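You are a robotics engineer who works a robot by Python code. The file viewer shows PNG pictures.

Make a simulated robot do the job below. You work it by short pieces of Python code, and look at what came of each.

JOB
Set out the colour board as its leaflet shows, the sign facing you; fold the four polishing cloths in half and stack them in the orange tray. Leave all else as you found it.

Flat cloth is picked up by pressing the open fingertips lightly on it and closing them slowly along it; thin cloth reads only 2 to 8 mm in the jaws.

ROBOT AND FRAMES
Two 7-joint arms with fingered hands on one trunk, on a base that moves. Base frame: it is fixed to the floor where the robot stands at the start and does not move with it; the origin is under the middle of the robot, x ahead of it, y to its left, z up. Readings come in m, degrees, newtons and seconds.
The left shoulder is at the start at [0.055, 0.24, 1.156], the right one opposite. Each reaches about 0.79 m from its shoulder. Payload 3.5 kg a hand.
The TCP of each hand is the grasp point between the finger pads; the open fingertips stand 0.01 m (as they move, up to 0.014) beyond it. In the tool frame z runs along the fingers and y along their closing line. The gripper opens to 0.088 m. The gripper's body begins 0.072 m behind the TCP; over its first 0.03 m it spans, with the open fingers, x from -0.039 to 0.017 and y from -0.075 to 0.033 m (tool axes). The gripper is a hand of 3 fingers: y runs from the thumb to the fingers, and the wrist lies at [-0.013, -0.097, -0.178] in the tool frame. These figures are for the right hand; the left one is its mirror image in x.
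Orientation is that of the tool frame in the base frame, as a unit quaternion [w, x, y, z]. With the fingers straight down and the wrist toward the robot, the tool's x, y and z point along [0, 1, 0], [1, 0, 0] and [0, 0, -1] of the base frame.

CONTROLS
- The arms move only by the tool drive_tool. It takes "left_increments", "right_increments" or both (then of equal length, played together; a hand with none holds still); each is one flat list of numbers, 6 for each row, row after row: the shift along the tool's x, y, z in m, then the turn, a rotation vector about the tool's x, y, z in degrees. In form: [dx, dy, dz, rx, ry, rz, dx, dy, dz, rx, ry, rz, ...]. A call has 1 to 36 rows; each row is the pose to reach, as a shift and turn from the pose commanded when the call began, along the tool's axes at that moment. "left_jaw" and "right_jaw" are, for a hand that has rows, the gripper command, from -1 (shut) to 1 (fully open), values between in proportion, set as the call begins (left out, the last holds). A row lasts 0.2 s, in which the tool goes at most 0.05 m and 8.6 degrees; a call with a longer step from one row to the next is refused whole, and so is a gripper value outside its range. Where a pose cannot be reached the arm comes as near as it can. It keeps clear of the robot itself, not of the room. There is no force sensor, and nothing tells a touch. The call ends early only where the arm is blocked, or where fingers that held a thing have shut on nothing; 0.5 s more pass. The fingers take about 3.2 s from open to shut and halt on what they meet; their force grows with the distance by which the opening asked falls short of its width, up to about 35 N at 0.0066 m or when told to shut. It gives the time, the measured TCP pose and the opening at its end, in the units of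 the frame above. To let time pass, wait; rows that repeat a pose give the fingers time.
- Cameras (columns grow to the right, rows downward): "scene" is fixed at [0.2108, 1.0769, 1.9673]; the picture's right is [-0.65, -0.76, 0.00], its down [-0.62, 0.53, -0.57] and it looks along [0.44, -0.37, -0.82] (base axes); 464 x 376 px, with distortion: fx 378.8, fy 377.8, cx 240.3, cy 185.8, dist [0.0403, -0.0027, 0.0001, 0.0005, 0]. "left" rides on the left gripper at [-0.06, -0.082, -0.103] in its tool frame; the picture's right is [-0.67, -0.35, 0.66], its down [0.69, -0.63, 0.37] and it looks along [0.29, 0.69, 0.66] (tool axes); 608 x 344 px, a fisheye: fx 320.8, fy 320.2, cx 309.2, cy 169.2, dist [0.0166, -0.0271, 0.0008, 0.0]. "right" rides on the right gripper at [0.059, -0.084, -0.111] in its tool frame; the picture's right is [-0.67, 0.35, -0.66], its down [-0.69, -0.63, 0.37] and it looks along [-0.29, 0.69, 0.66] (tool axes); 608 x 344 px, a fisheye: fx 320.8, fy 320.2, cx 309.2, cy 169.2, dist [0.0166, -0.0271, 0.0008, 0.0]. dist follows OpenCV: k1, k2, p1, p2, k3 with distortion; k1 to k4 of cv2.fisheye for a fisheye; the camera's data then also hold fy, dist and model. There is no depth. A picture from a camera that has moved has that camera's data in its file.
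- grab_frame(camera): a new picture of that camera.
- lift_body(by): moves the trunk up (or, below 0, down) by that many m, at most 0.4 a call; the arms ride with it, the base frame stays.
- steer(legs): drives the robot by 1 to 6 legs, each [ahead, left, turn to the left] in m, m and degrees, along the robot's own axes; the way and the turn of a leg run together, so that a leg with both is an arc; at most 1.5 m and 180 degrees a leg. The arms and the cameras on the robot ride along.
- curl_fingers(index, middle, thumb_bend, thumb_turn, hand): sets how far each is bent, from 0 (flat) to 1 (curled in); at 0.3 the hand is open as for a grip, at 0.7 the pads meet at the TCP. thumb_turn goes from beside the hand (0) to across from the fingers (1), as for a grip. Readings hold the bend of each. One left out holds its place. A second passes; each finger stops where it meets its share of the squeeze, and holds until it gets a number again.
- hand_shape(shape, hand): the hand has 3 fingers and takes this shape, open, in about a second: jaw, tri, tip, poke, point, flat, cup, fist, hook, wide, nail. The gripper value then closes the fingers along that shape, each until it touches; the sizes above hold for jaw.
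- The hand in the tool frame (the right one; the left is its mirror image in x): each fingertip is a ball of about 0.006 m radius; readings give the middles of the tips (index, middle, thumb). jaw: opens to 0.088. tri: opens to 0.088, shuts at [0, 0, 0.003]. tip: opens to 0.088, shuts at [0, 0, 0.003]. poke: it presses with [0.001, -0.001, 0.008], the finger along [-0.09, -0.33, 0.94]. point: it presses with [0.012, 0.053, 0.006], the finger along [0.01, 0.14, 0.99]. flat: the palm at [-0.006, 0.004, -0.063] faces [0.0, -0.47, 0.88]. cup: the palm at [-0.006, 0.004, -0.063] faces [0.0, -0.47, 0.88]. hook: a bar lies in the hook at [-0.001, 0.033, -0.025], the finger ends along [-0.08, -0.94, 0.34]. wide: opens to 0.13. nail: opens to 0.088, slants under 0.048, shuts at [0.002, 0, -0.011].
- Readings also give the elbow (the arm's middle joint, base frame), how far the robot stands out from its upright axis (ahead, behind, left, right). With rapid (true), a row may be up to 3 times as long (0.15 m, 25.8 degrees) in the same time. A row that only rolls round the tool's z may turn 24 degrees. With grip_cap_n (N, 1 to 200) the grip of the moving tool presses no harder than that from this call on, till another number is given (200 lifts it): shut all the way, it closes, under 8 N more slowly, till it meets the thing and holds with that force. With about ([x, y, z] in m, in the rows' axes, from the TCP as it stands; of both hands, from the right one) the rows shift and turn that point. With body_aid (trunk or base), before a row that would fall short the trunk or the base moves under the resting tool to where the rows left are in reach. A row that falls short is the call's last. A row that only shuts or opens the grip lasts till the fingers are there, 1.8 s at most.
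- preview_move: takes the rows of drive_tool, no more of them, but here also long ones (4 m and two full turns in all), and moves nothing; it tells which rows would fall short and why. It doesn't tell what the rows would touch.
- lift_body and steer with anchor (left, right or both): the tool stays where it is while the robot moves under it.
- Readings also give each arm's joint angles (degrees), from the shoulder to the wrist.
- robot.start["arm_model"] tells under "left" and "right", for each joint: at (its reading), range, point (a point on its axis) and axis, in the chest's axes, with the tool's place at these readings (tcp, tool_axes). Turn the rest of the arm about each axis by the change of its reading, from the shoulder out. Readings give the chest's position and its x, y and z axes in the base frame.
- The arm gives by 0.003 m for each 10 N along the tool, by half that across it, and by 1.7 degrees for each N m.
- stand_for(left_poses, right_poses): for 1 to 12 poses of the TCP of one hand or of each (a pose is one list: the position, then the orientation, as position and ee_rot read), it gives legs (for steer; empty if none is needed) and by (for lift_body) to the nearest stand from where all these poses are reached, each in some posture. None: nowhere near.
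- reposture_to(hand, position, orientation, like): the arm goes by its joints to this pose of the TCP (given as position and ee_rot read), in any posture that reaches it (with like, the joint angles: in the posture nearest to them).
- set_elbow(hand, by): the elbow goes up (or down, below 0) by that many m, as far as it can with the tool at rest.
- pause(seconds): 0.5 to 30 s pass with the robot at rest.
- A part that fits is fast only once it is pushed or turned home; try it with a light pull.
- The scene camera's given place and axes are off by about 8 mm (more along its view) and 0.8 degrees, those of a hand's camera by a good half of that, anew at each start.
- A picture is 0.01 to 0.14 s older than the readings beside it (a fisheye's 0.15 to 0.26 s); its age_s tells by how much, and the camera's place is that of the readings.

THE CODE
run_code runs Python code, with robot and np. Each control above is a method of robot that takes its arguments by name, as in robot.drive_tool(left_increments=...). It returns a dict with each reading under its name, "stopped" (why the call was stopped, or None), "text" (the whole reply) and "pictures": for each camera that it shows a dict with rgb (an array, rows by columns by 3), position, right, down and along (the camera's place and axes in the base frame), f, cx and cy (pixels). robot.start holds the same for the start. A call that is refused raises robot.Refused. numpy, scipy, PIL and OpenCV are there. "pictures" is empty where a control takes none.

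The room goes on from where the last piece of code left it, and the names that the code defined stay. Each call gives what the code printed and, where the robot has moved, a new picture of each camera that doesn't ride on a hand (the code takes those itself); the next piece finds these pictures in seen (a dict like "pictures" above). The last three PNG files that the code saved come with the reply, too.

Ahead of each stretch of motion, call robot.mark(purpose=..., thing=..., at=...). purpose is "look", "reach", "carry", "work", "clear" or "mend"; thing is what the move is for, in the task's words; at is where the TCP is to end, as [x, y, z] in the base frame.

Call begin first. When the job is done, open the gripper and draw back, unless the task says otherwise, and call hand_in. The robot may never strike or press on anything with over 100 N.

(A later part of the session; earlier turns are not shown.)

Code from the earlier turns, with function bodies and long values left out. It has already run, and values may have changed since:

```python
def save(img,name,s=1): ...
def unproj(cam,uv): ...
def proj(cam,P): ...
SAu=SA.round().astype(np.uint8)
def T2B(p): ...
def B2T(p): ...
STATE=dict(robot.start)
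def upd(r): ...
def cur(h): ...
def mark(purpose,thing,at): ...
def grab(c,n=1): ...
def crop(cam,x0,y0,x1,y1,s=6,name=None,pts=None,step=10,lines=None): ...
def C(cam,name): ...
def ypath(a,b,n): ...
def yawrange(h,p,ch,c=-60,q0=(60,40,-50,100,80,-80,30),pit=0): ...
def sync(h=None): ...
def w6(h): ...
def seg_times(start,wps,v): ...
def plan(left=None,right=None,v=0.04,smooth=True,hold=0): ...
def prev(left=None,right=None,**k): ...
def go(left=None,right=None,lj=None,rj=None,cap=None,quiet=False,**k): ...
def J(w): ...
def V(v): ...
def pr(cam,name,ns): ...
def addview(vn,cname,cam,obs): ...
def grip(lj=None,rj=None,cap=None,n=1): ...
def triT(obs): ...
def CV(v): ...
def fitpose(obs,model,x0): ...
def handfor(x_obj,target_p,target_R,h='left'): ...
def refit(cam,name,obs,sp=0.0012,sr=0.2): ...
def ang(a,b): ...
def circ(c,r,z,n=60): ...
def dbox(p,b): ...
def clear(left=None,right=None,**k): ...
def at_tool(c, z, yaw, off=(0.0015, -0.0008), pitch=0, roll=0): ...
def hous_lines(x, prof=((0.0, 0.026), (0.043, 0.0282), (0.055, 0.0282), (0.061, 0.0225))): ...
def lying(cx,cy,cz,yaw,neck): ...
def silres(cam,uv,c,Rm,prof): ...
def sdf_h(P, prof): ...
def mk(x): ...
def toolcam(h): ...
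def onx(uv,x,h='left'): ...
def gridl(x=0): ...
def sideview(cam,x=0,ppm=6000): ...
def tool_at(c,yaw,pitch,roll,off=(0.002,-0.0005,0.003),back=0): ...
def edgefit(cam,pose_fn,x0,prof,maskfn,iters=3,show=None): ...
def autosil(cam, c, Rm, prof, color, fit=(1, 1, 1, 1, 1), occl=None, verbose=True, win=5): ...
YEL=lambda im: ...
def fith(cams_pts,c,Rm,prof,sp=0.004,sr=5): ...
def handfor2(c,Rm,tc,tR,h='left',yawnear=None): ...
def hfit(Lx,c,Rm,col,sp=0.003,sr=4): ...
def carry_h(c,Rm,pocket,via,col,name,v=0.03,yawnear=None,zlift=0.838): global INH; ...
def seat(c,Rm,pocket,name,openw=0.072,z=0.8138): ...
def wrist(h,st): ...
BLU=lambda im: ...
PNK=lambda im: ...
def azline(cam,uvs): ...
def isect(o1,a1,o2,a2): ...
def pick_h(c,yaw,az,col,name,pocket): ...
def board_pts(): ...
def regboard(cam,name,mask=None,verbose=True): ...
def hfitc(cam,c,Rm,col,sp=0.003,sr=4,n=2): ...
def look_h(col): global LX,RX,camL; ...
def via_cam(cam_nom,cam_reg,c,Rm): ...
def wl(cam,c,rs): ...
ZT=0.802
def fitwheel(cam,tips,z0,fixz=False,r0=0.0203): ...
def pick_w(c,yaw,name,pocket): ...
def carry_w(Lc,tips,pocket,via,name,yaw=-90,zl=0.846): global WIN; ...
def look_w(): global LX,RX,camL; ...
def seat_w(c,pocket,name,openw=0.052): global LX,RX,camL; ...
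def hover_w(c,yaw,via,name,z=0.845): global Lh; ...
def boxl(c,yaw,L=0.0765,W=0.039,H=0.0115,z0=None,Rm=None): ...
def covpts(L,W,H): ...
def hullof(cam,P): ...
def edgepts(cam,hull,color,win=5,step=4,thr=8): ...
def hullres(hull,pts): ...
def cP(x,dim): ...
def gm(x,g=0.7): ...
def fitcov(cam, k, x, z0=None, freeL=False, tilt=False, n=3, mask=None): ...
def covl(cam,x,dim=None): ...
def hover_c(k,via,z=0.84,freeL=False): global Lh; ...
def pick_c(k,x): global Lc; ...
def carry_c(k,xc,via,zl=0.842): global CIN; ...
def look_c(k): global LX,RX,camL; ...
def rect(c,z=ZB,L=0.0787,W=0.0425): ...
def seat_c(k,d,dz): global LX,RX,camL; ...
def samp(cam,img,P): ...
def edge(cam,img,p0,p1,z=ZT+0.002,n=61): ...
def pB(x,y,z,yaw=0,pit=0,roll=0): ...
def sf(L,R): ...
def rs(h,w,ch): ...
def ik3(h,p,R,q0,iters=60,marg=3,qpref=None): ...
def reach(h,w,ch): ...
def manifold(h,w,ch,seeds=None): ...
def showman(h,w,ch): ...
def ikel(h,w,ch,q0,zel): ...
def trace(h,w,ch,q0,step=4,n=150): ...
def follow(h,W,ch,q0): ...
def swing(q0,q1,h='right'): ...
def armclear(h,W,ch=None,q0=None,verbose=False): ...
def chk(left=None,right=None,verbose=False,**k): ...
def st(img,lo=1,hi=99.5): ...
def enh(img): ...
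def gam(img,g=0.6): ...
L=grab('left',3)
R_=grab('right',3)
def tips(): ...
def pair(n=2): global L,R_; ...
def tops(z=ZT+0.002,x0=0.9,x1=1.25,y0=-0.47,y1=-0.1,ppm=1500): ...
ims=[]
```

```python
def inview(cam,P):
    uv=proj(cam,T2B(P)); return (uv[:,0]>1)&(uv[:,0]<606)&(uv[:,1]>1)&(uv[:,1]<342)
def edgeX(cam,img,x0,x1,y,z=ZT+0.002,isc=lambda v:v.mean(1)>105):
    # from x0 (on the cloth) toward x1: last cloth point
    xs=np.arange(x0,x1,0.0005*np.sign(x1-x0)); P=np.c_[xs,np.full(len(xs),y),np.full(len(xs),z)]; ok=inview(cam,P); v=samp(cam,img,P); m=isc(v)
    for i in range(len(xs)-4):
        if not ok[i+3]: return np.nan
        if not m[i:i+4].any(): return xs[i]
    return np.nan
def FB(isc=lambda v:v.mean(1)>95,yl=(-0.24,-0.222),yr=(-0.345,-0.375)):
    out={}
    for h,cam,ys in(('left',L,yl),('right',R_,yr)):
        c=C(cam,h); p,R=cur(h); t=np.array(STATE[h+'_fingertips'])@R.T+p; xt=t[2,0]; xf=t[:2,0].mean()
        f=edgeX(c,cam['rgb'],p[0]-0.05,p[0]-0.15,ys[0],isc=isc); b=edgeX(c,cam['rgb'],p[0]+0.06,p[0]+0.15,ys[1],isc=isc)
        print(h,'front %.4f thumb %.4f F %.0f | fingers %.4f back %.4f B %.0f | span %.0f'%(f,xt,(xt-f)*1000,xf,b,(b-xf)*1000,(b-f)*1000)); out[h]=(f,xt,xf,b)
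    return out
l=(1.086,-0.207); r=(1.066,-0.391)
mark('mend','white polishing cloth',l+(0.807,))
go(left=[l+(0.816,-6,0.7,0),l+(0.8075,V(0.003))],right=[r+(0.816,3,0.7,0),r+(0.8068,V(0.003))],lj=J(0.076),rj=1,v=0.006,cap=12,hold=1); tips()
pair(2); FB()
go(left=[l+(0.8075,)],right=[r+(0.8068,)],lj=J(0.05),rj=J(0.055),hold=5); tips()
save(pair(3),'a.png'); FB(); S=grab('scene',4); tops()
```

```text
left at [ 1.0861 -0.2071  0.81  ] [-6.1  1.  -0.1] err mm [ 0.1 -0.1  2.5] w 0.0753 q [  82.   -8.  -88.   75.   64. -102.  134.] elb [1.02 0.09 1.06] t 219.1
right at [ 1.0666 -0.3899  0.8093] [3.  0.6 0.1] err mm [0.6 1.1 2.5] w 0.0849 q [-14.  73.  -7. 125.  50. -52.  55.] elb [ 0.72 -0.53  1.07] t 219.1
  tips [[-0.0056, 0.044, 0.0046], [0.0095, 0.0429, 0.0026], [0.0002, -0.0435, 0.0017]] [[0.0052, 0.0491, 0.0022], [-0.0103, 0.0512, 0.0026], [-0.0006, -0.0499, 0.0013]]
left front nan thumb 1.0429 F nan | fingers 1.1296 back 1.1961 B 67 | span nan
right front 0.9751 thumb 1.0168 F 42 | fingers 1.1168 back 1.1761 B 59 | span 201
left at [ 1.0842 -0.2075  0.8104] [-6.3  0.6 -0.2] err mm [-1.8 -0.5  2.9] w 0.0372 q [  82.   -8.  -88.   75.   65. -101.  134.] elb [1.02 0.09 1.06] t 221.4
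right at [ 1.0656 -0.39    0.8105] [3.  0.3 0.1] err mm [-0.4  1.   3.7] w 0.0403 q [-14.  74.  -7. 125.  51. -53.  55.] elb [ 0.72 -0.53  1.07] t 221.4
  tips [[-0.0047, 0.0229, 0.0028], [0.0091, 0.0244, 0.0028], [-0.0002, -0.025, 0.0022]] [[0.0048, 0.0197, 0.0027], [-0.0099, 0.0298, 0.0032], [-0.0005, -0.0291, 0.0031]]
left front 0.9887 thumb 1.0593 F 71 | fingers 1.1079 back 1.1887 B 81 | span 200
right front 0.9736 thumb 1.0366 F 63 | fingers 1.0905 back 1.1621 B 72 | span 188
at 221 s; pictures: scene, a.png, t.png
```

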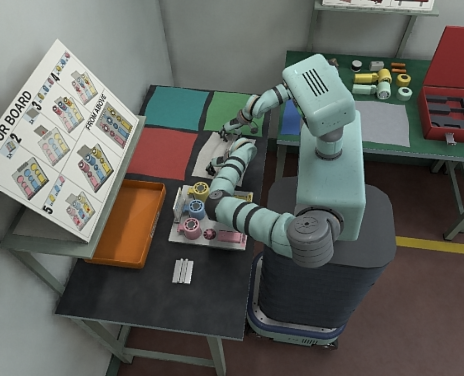

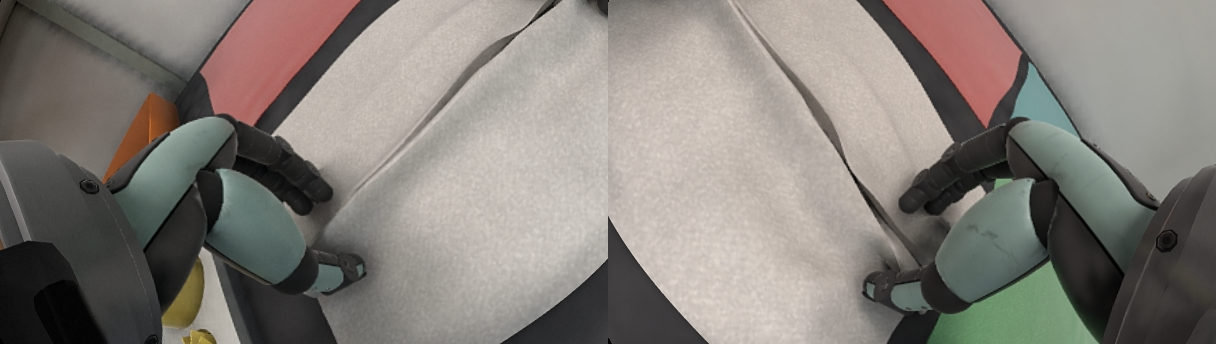

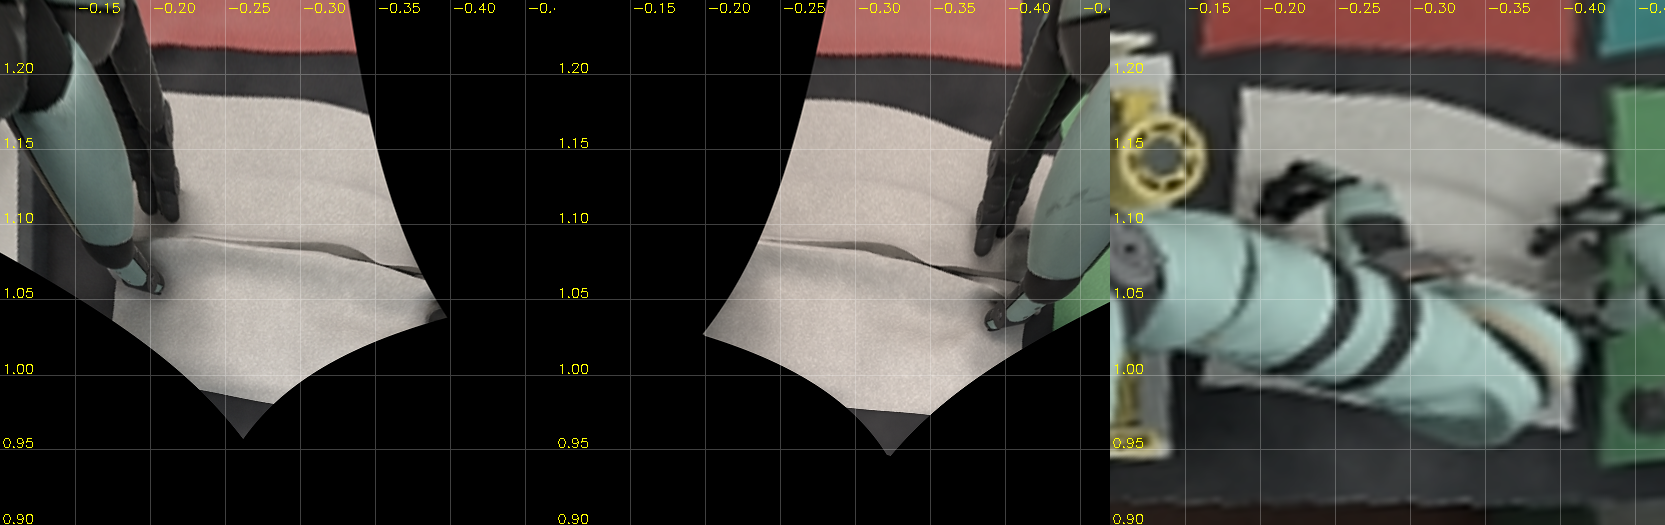

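```python
go(left=[(1.097,-0.2075,0.8078)],right=[(1.065,-0.391,0.8072)],lj=-1,rj=-1,cap=10,v=0.0022,smooth=False,hold=3); tips()
pair(3); FB(yl=(-0.24,-0.222),yr=(-0.35,-0.38)); S=grab('scene',4); tops()
save(np.hstack([crop(L,280,160,420,300,5),crop(R_,210,160,350,300,5)]),'h.png')
```

```text
left at [ 1.0964 -0.208   0.809 ] [-6.3  1.  -0.1] err mm [-0.6 -0.5  1.2] w 0.0127 q [  82.   -8.  -88.   74.   64. -100.  132.] elb [1.02 0.1  1.06] t 223.7
right at [ 1.0661 -0.3899  0.8096] [3.1 0.7 0.1] err mm [1.1 1.1 2.4] w 0.0149 q [-15.  74.  -7. 125.  50. -52.  55.] elb [ 0.72 -0.53  1.07] t 223.7
  tips [[-0.0051, 0.0085, 0.0021], [0.0089, 0.0103, 0.0021], [-0.0012, -0.0045, 0.0004]] [[0.0055, 0.0049, 0.0016], [-0.0097, 0.0156, 0.0031], [0.0016, -0.0083, 0.0002]]
left front 1.0124 thumb 1.0918 F 79 | fingers 1.1060 back 1.1879 B 82 | span 175
right front 0.9916 thumb 1.0578 F 66 | fingers 1.0765 back 1.1471 B 71 | span 155
at 224 s; pictures: scene, t.png, h.png
```

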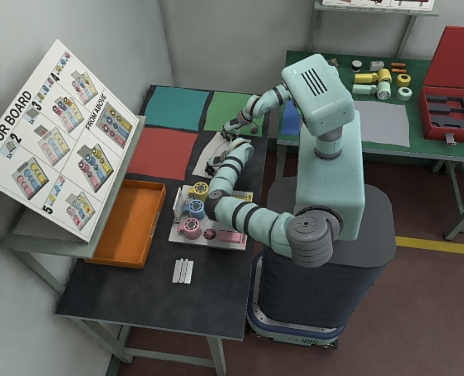

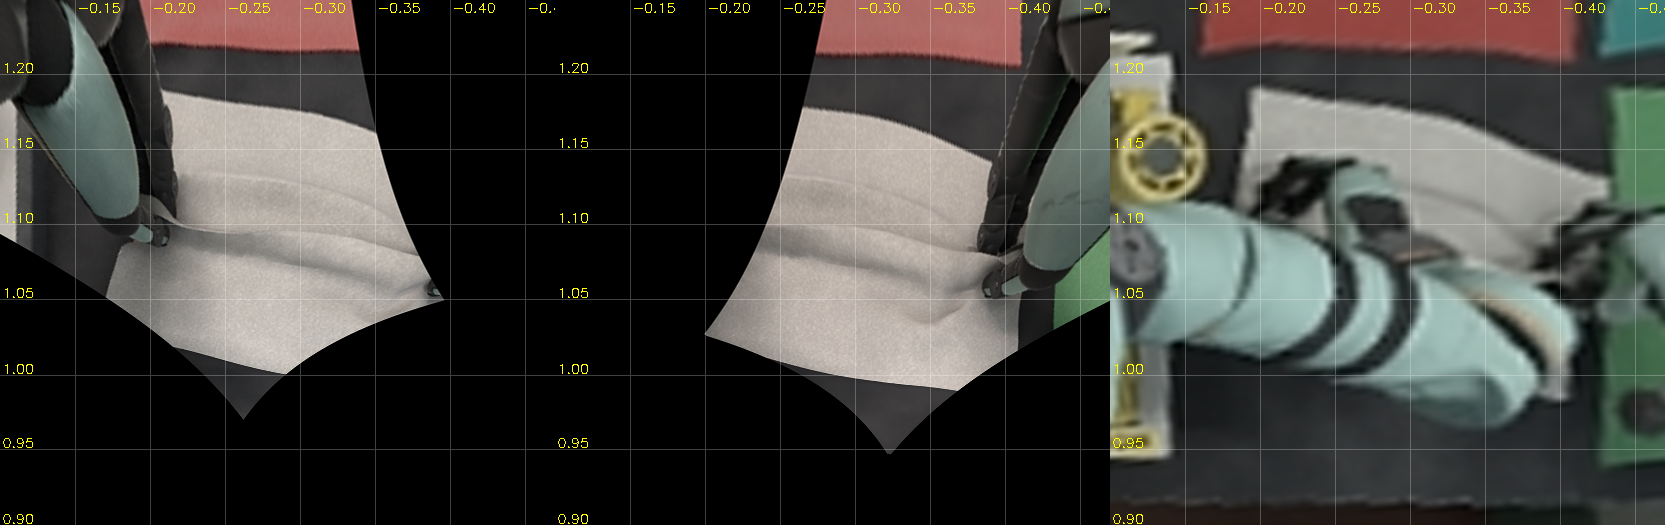

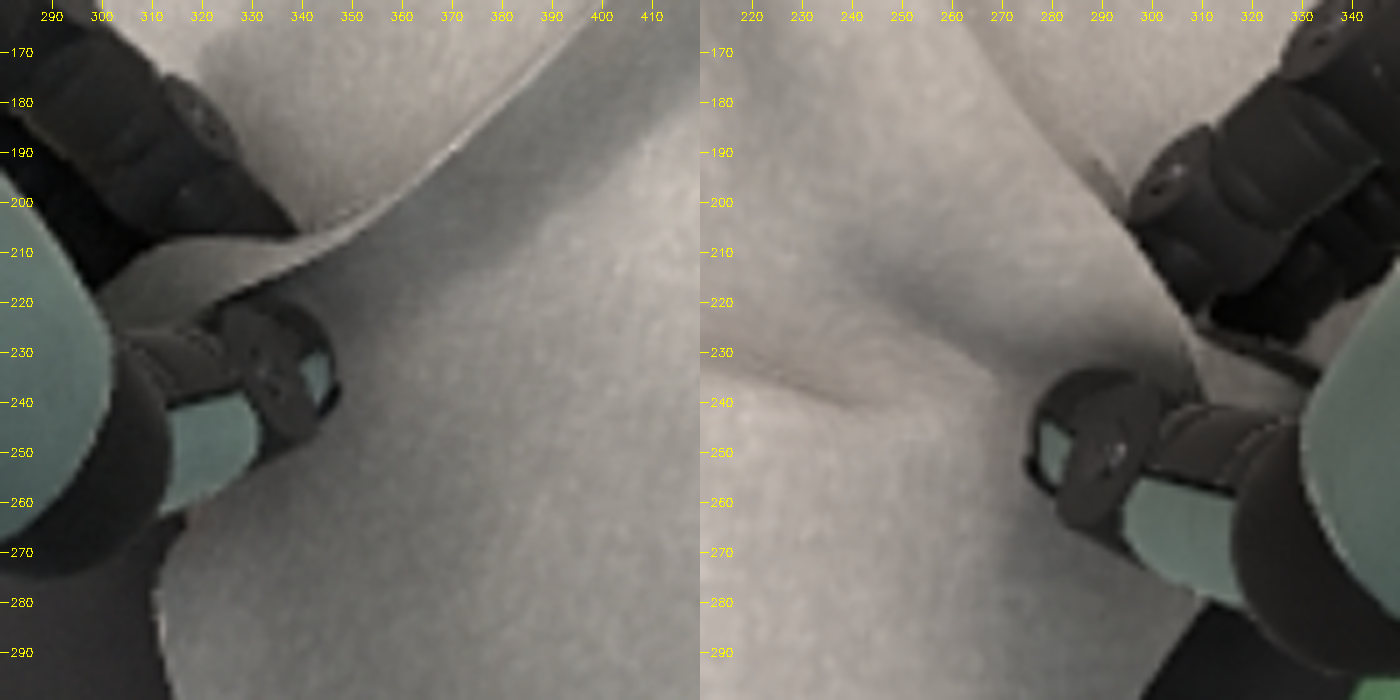

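```python
mark('work','white polishing cloth',(1.10,-0.205,0.93))
go(left=[(1.097,-0.2075,0.82,V(0.004)),(1.097,-0.207,0.85,V(0.008))],right=[(1.065,-0.391,0.82,V(0.004)),(1.072,-0.393,0.85,V(0.008))],hold=1); tips()
a=pair(3); S=grab('scene',4); save(a,'a.png'); save(np.hstack([crop(L,280,160,420,300,5),crop(R_,210,160,350,300,5)]),'h.png')
```

```text
left at [ 1.0966 -0.2076  0.8489] [-6.2  0.9 -0. ] err mm [-0.4 -0.6 -1.1] w 0.0087 q [  89.   -6.  -87.   79.   72. -102.  136.] elb [1.04 0.1  1.09] t 225.9
right at [ 1.0725 -0.3927  0.8504] [3.  0.5 0.2] err mm [0.5 0.3 0.4] w 0.0084 q [-16.  80.  -1. 128.  57. -54.  58.] elb [ 0.73 -0.54  1.11] t 225.9
  tips [[-0.0042, 0.0078, 0.0018], [0.0095, 0.0093, 0.0023], [-0.0012, -0.0054, 0.0018]] [[0.0048, 0.0053, 0.0031], [-0.0103, 0.0101, 0.0016], [0.0014, -0.0086, 0.0012]]
at 226 s; pictures: scene, a.png, h.png
```

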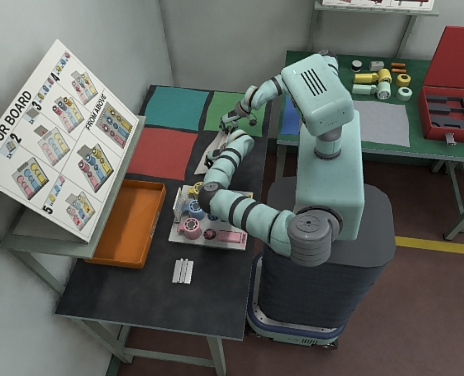

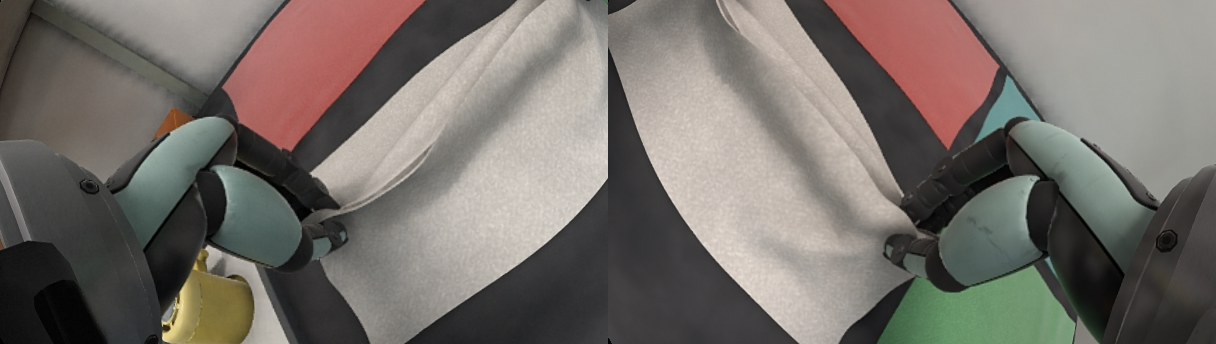

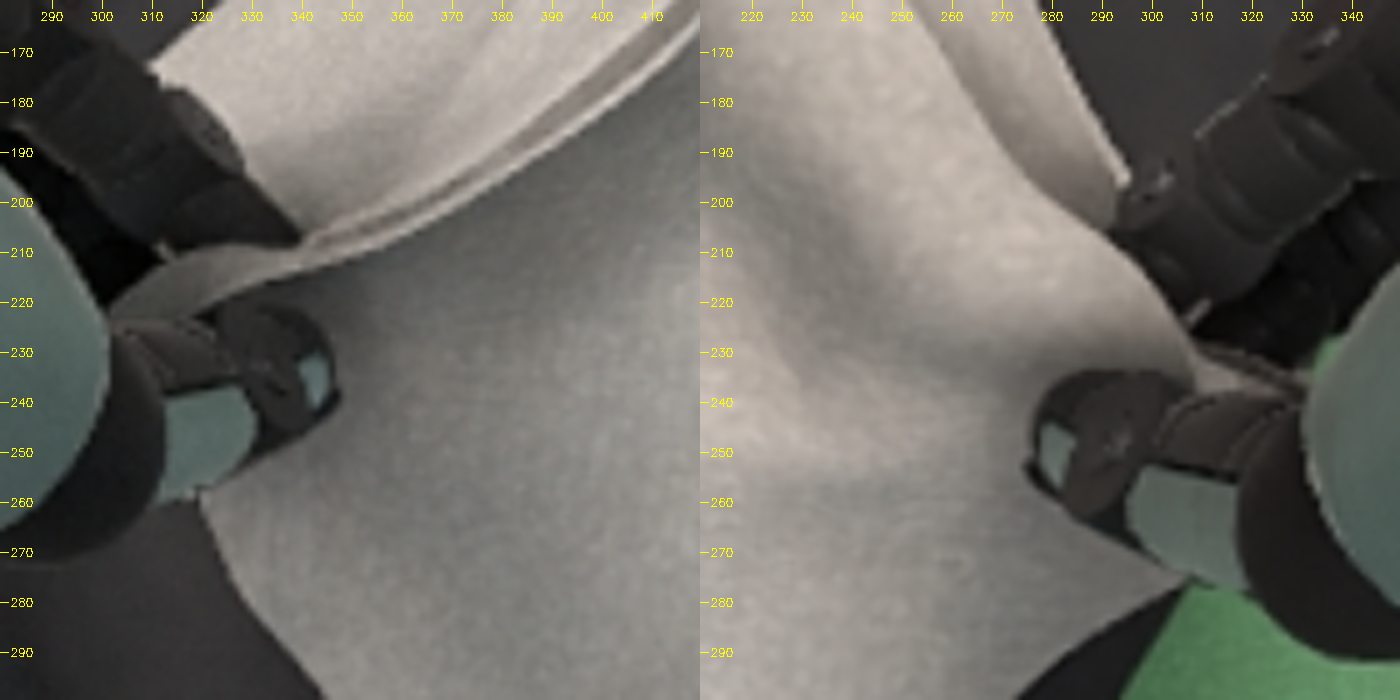

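```python
mark('carry','white polishing cloth',(1.28,-0.19,0.975))
LP=[(1.10,-0.205,0.93,-4,2,0,V(0.02)),(1.16,-0.203,0.965,-3,10,0),(1.28,-0.19,0.975,-3,22,0)]
RP=[(1.098,-0.396,0.93,3,2,0,V(0.02)),(1.16,-0.394,0.965,3,10,0),(1.28,-0.381,0.975,3,22,0)]
r_=chk(left=LP,right=RP,v=0.03)
if 'every row' in r_['text']:
    go(left=LP,right=RP,v=0.03,hold=2); tips()
    a=pair(3); S=grab('scene',6); save(a,'a.png'); crop(S,120,80,260,200,8,'s.png')
```

```text
left {'sign': (0.145, 'knuckle', 0), 'hous': (0.089, 'knuckle', 0), 'shelf': (0.061, 'knuckle', 11), 'table': (0.116, 'knuckle', 0)} maxerr 0.0001 elbow zmin 1.104
right {'sign': (0.279, 'cam', 11), 'hous': (0.243, 'cam', 0), 'shelf': (0.208, 'cam', 11), 'table': (0.116, 'knuckle', 0)} maxerr 0.0001 elbow zmin 1.071
12 rows: every row is in reach
left 
left at [ 1.2788 -0.19    0.9746] [-3.2 22.   0.1] err mm [-1.2  0.  -0.4] w 0.0087 q [103.   1. -88.  64.  62. -88. 122.] elb [1.05 0.11 1.17] t 229.4
right at [ 1.2807 -0.3809  0.9751] [ 2.8 22.   0.3] err mm [0.7 0.1 0.1] w 0.0062 q [ 28.  72. -17. 107.  58. -54.  53.] elb [ 0.86 -0.52  1.08] t 229.4
  tips [[-0.0042, 0.0078, 0.0018], [0.0095, 0.0093, 0.0023], [-0.0007, -0.0045, 0.0006]] [[0.0064, 0.0038, 0.003], [-0.0093, 0.0085, 0.0017], [0.0008, -0.0067, 0.001]]
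at 230 s; pictures: scene, a.png, s.png
```

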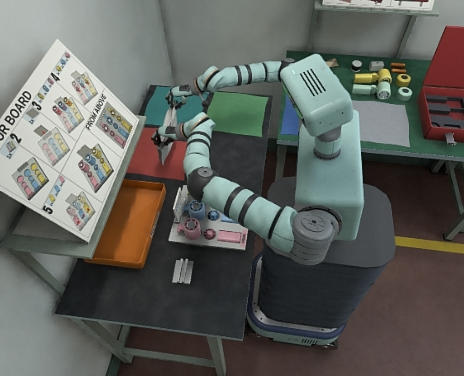

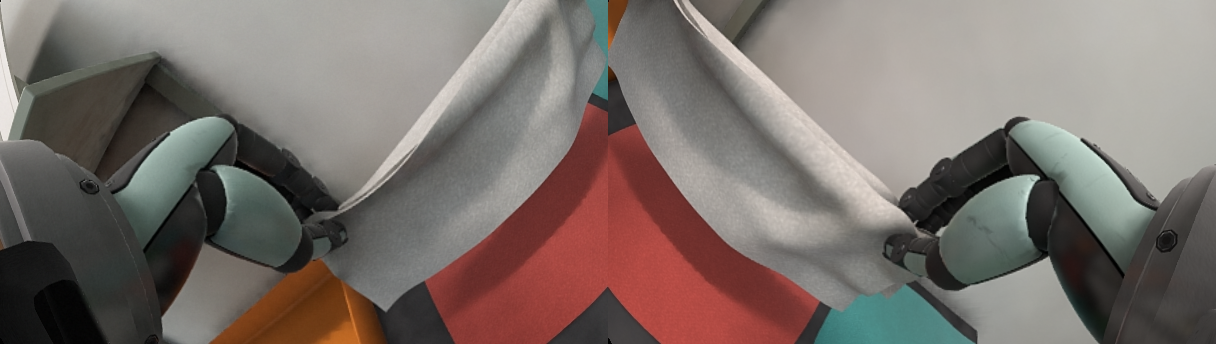

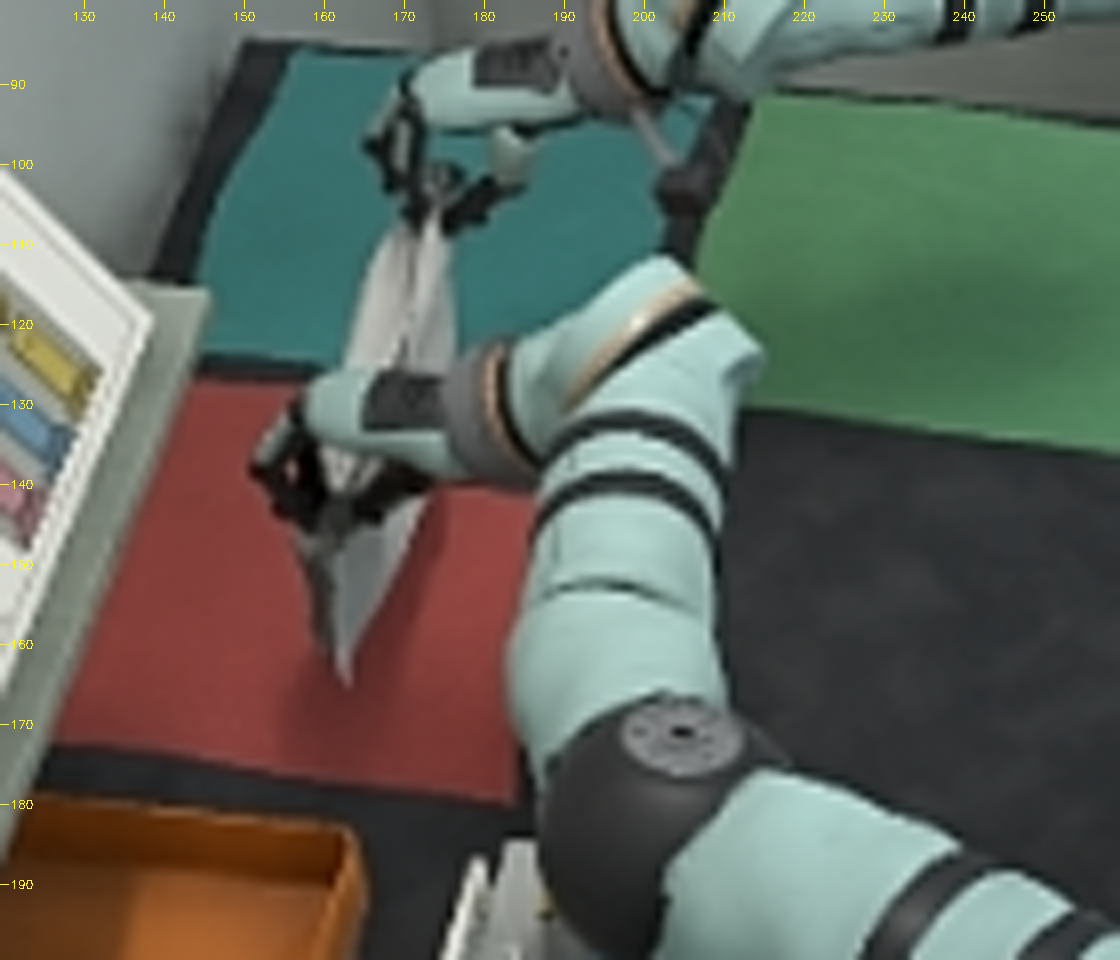

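```python
save(np.hstack([gam(crop(L,0,20,260,200,3)),crop(L,320,180,500,344,3)[:540] if False else np.pad(crop(L,320,164,500,344,3),((0,0),(0,0),(0,0)))]),'l.png')
crop(R_,100,170,400,344,4,'r.png')
cl,cr,cs=C(L,'left'),C(R_,'right'),C(S,'scene')
def onX(cam,uv,X):
    o=B2T(cam['position']); d=B2T(np.array(cam['position'])+unproj(cam,np.array([uv],float))[0])-o; return o+d*(X-o[0])/d[0]
print(onX(cl,(387,310),1.28),onX(cr,(235,311),1.28),onX(cs,(163,165),1.28))
for uv in[(430,278),(500,228),(550,180),(585,110)]: print(onX(cl,uv,1.28))
for uv in[(200,285),(130,252),(80,200),(30,130)]: print(onX(cr,uv,1.28))
```

```text
[ 1.28   -0.1637  0.8946] [ 1.28   -0.4009  0.9018] [ 1.28   -0.1573  0.8916]
[ 1.28   -0.1992  0.8918]
[ 1.28   -0.2538  0.8794]
[ 1.28   -0.3016  0.8734]
[ 1.28   -0.3535  0.8891]
[ 1.28   -0.3736  0.9005]
[ 1.28   -0.3298  0.8781]
[ 1.28   -0.2843  0.8784]
[ 1.28   -0.2262  0.8832]
at 230 s; pictures: l.png, r.png
```

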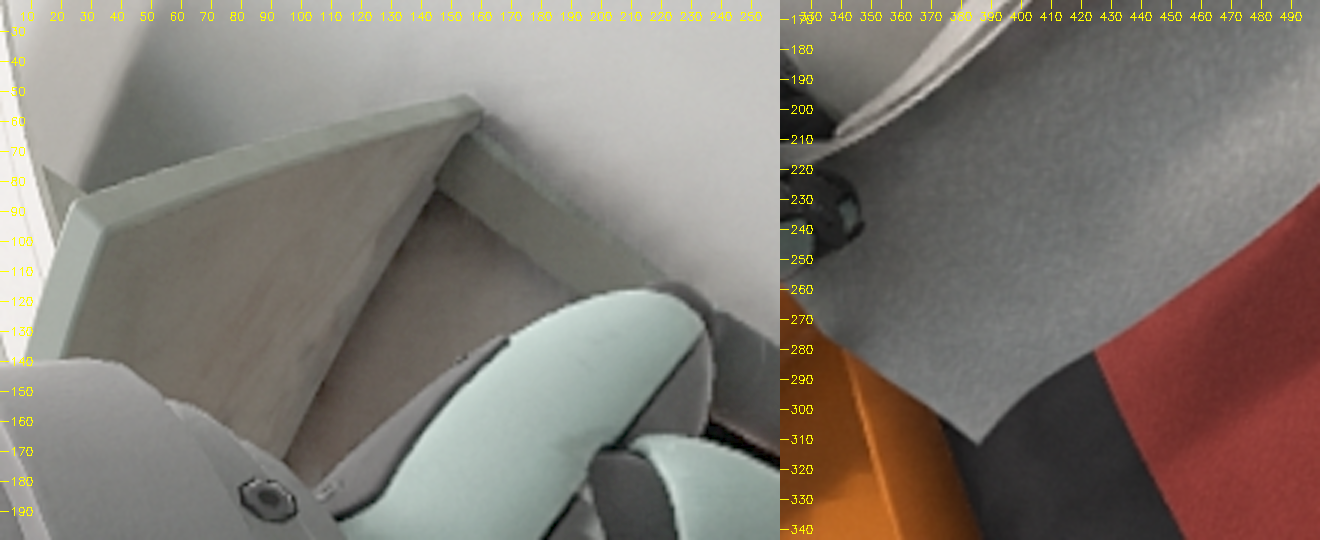

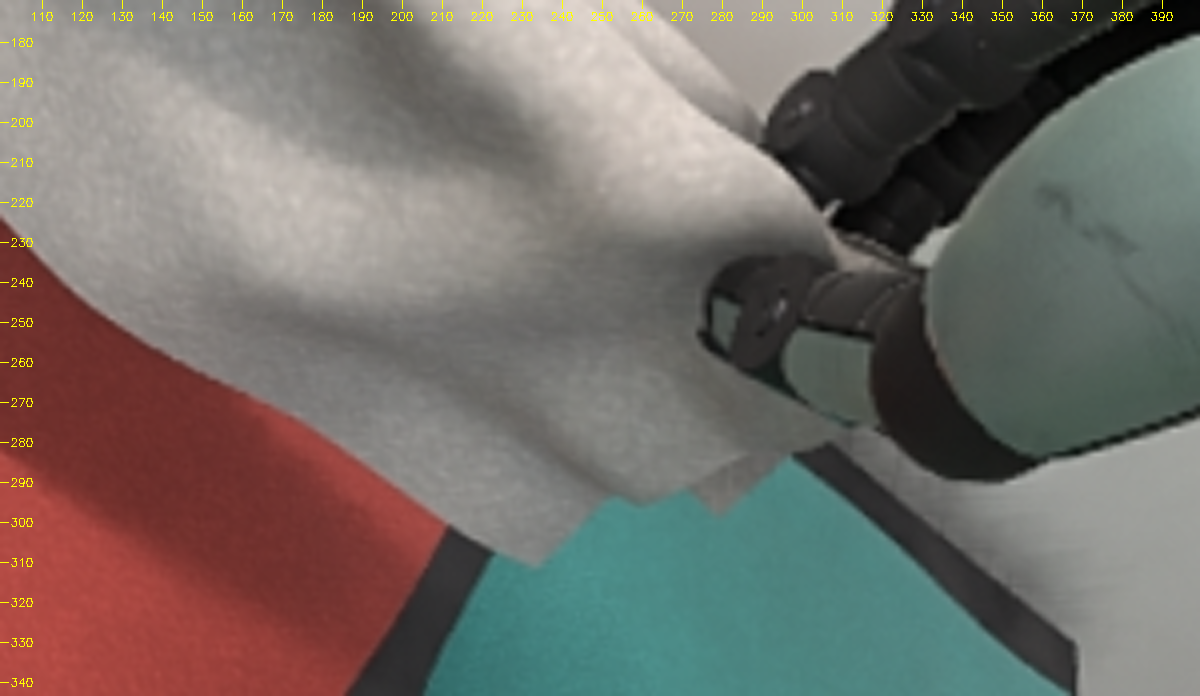

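```python
def both(path,yc,half,yl=0,yr=6):
    Lp=[];Rp=[]
    for p in path:
        x,y,z,pit=p[:4]; ex=tuple(p[4:])
        Lp.append((x,yc+y+half,z,yl,pit,0)+ex); Rp.append((x,yc+y-half,z,yr,pit,0)+ex)
    return Lp,Rp
YC=0.045; half=0.096
path=[(1.33,-0.24,0.972,28),(1.38,-0.08,0.968,33),(1.405,0,0.96,35),(1.437,0,0.915,35,V(0.02)),(1.428,0,0.89,32,V(0.014)),(1.40,0,0.875,26,V(0.014)),(1.375,0,0.858,19,V(0.014)),(1.355,0,0.836,12,V(0.014)),(1.346,0,0.821,8,V(0.01))]
LP,RP=both(path,YC,half,-2,8)
r_=chk(left=LP,right=RP,v=0.035)
```

```text
left {'sign': (0.044, 'cam', 24), 'hous': (0.048, 'cam', 24), 'shelf': (0.052, 'flange', 4), 'table': (0.071, 'knuckle', 24)} maxerr 0.0 elbow zmin 1.14
right {'sign': (0.018, 'cam', 24), 'hous': (0.044, 'cam', 24), 'shelf': (0.051, 'fore', 9), 'table': (0.071, 'knuckle', 24)} maxerr 0.0002 elbow zmin 0.97
25 rows: every row is in reach
left
at 231 s; pictures: scene
```

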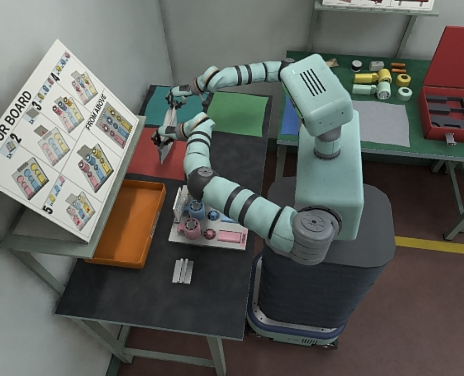

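```python
path[-2]=(1.355,0,0.836,9,V(0.014)); path[-1]=(1.346,0,0.821,4,V(0.01))
LP,RP=both(path,YC,half,-2,8)
mark('carry','white polishing cloth',(1.346,YC+half,0.821))
go(left=LP[:4],right=RP[:4],v=0.035,hold=1); tips()
a=pair(3); S=grab('scene',6); save(a,'a.png'); crop(S,60,140,230,290,7,'s.png')
```

```text
left at [1.4366 0.1403 0.9158] [-2.3 34.8  0.2] err mm [-0.4 -0.7  0.8] w 0.0087 q [  88.   41. -101.   73.   16.  -51.  128.] elb [1.06 0.33 1.15] t 234.6
right at [ 1.4373 -0.0515  0.9159] [ 7.9 35.   0.1] err mm [ 0.3 -0.5  0.9] w 0.0062 q [ 60.  16. -37.  63.   4. -47.  67.] elb [ 1.02 -0.26  1.  ] t 234.6
  tips [[-0.0042, 0.0078, 0.0018], [0.0095, 0.0093, 0.0023], [-0.0007, -0.0045, 0.0006]] [[0.0064, 0.0038, 0.003], [-0.0093, 0.0085, 0.0017], [0.0008, -0.0067, 0.001]]
at 235 s; pictures: scene, a.png, s.png
```

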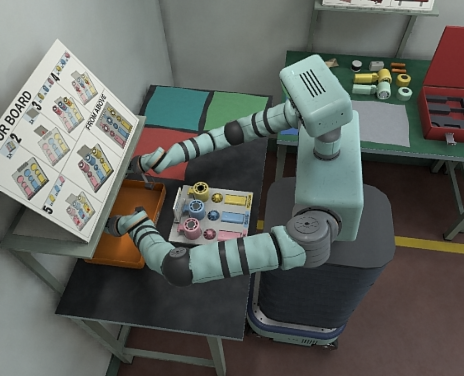

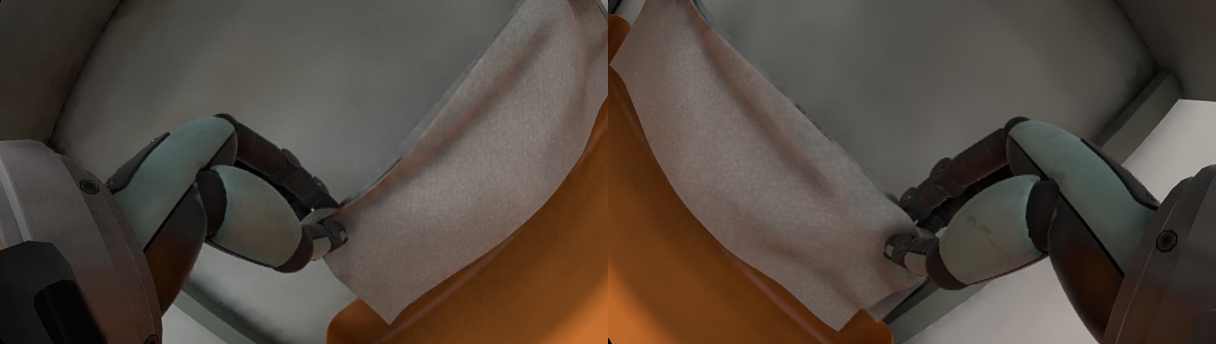

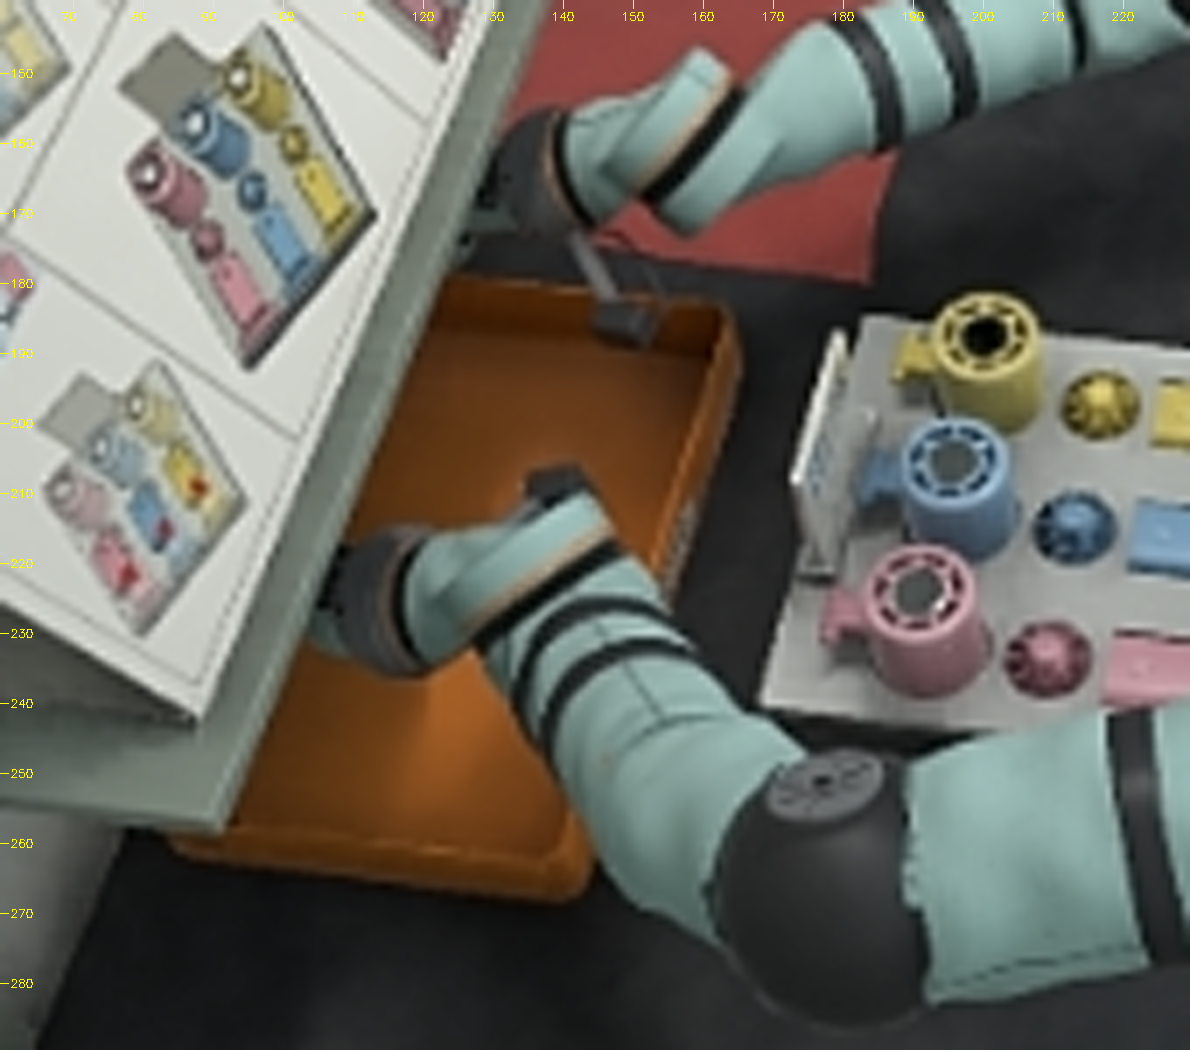

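```python
go(left=LP[4:],right=RP[4:],hold=1); tips()
a=pair(3); S=grab('scene',6); save(gam(a,0.7),'a.png'); tops(z=0.808,x0=1.24,x1=1.52,y0=-0.14,y1=0.24)
```

```text
left at [1.3462 0.1404 0.8217] [-2.2  4.  -0.1] err mm [ 0.2 -0.6  0.7] w 0.0084 q [  94.   40. -114.   77.   58.  -42.  104.] elb [1.07 0.32 1.17] t 237.7
right at [ 1.3466 -0.0506  0.8219] [7.8 3.9 0.1] err mm [0.6 0.4 0.9] w 0.0059 q [ 56.  14. -36.  68.  37. -76.  59.] elb [ 1.01 -0.25  0.98] t 237.7
  tips [[-0.0042, 0.0078, 0.0018], [0.0095, 0.0093, 0.0023], [-0.0007, -0.0045, 0.0006]] [[0.0064, 0.0038, 0.003], [-0.0088, 0.0076, 0.0016], [0.0008, -0.0067, 0.001]]
at 238 s; pictures: scene, a.png, t.png
```

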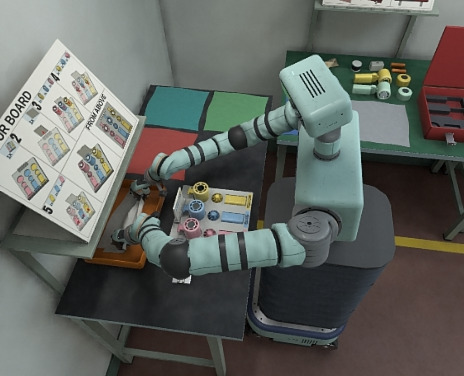

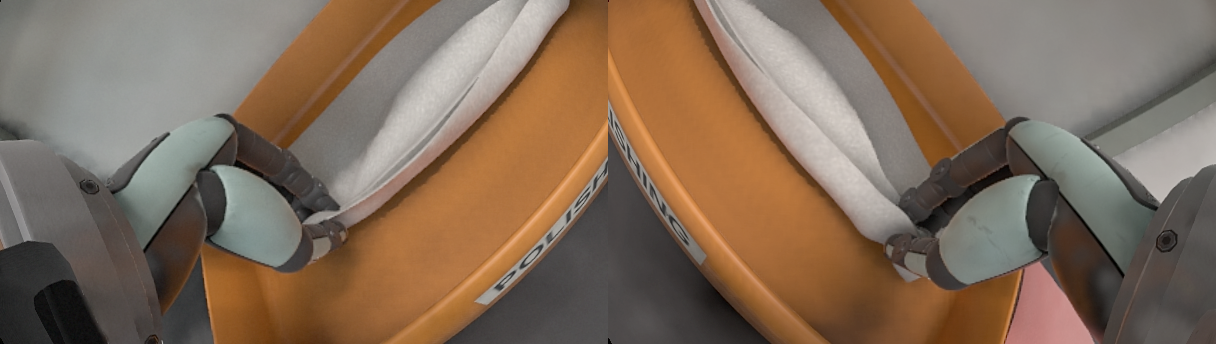

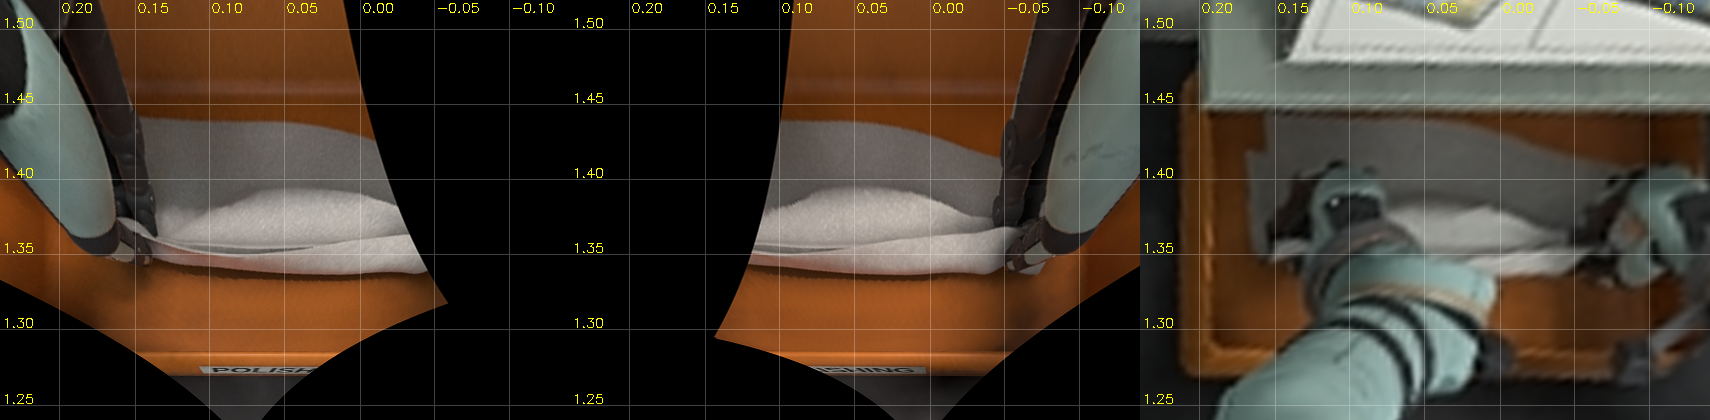

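```python
mark('clear','white polishing cloth',(1.34,YC+half,0.88))
LP,RP=both([(1.336,0,0.822,4,V(0.002))],YC,half,-2,8)
go(left=LP,right=RP,lj=J(0.04),rj=J(0.04),smooth=False,hold=1); tips(); a=pair(2)
LP,RP=both([(1.336,0,0.845,5,V(0.012)),(1.34,0,0.89,10,V(0.02))],YC,half,-2,8)
go(left=LP,right=RP,hold=1,lj=J(0.05),rj=J(0.05))
b=pair(4); S=grab('scene',6); save(gam(np.vstack([a,b]),0.7),'a.png'); tops(z=0.809,x0=1.24,x1=1.52,y0=-0.14,y1=0.24)
```

```text
left at [1.3365 0.1412 0.8225] [-2.2  3.8 -0.1] err mm [0.5 0.2 0.5] w 0.0387 q [  94.   41. -113.   80.   56.  -44.  106.] elb [1.07 0.32 1.17] t 239.4
right at [ 1.3361 -0.0507  0.8226] [7.8 3.9 0.1] err mm [0.1 0.3 0.6] w 0.04 q [ 54.  15. -36.  71.  36. -78.  60.] elb [ 1.   -0.26  0.97] t 239.4
  tips [[-0.0059, 0.0245, 0.0029], [0.0092, 0.0259, 0.0034], [-0.0002, -0.0266, 0.0033]] [[0.005, 0.0263, 0.0029], [-0.0084, 0.0264, 0.0026], [0.0, -0.0269, 0.002]]
left at [1.3396 0.1412 0.8906] [-2.1 10.1  0.1] err mm [-0.4  0.2  0.6] w 0.049 q [  99.   48. -111.   90.   52.  -50.  112.] elb [1.06 0.34 1.21] t 241.0
right at [ 1.3405 -0.0511  0.891 ] [7.9 9.9 0.1] err mm [ 0.5 -0.1  1. ] w 0.0487 q [ 55.  16. -32.  81.  37. -85.  62.] elb [ 1.01 -0.27  0.98] t 241.0
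at 241 s; pictures: scene, a.png, t.png
```

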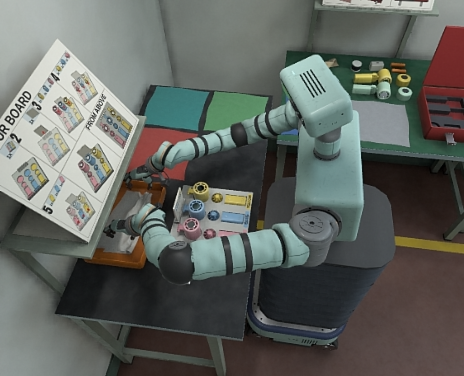

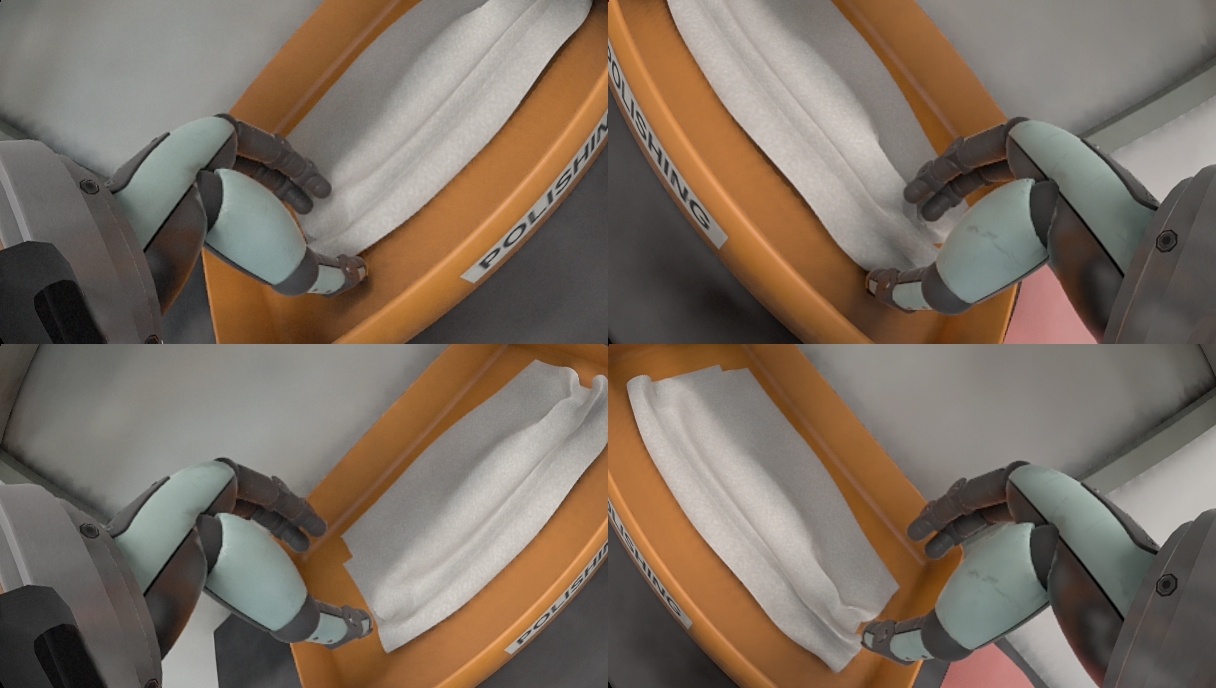

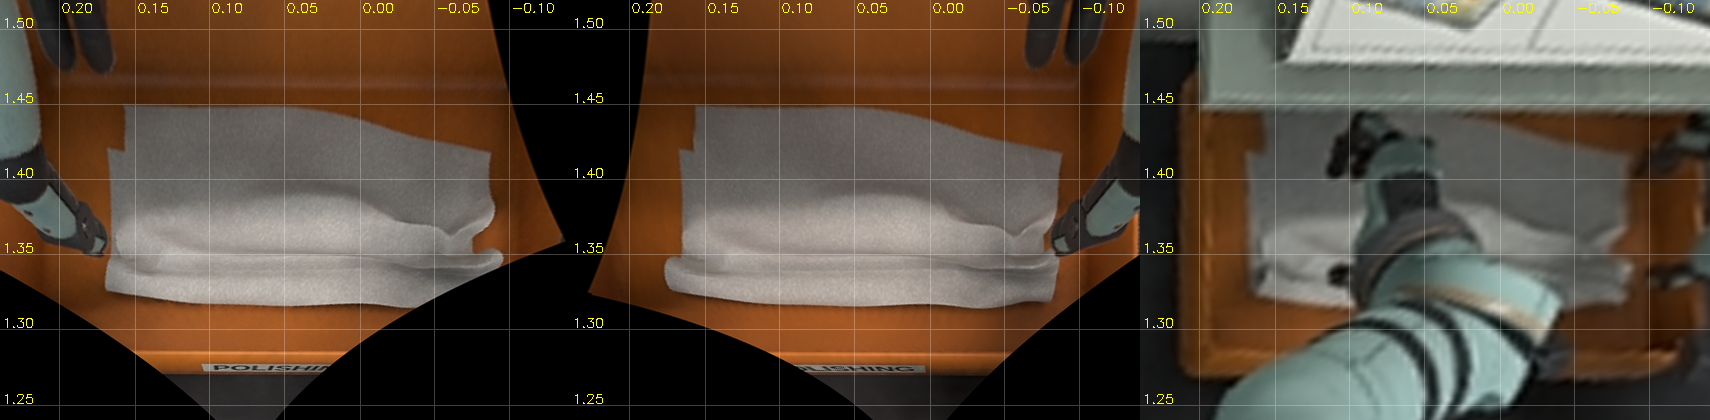

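```python
S=grab('scene',8); cs=C(S,'scene')
def ln(P,n=10): P=np.array(P,float); return proj(cs,T2B(np.vstack([np.linspace(a,b,n) for a,b in zip(P[:-1],P[1:])])))
lines=[ln([(0.87,-0.9,0.80),(0.87,-0.41,0.80),(0.2,-0.41,0.80)]),ln([(0.87,-0.49,0.0),(0.2,-0.49,0.0)])]
save(gam(crop(S,230,30,464,376,4,lines=lines),0.7),'s.png'); save(gam(crop(SAu,230,30,464,376,4,lines=lines),0.7),'a.png')
```

```text
at 241 s; pictures: s.png, a.png
```

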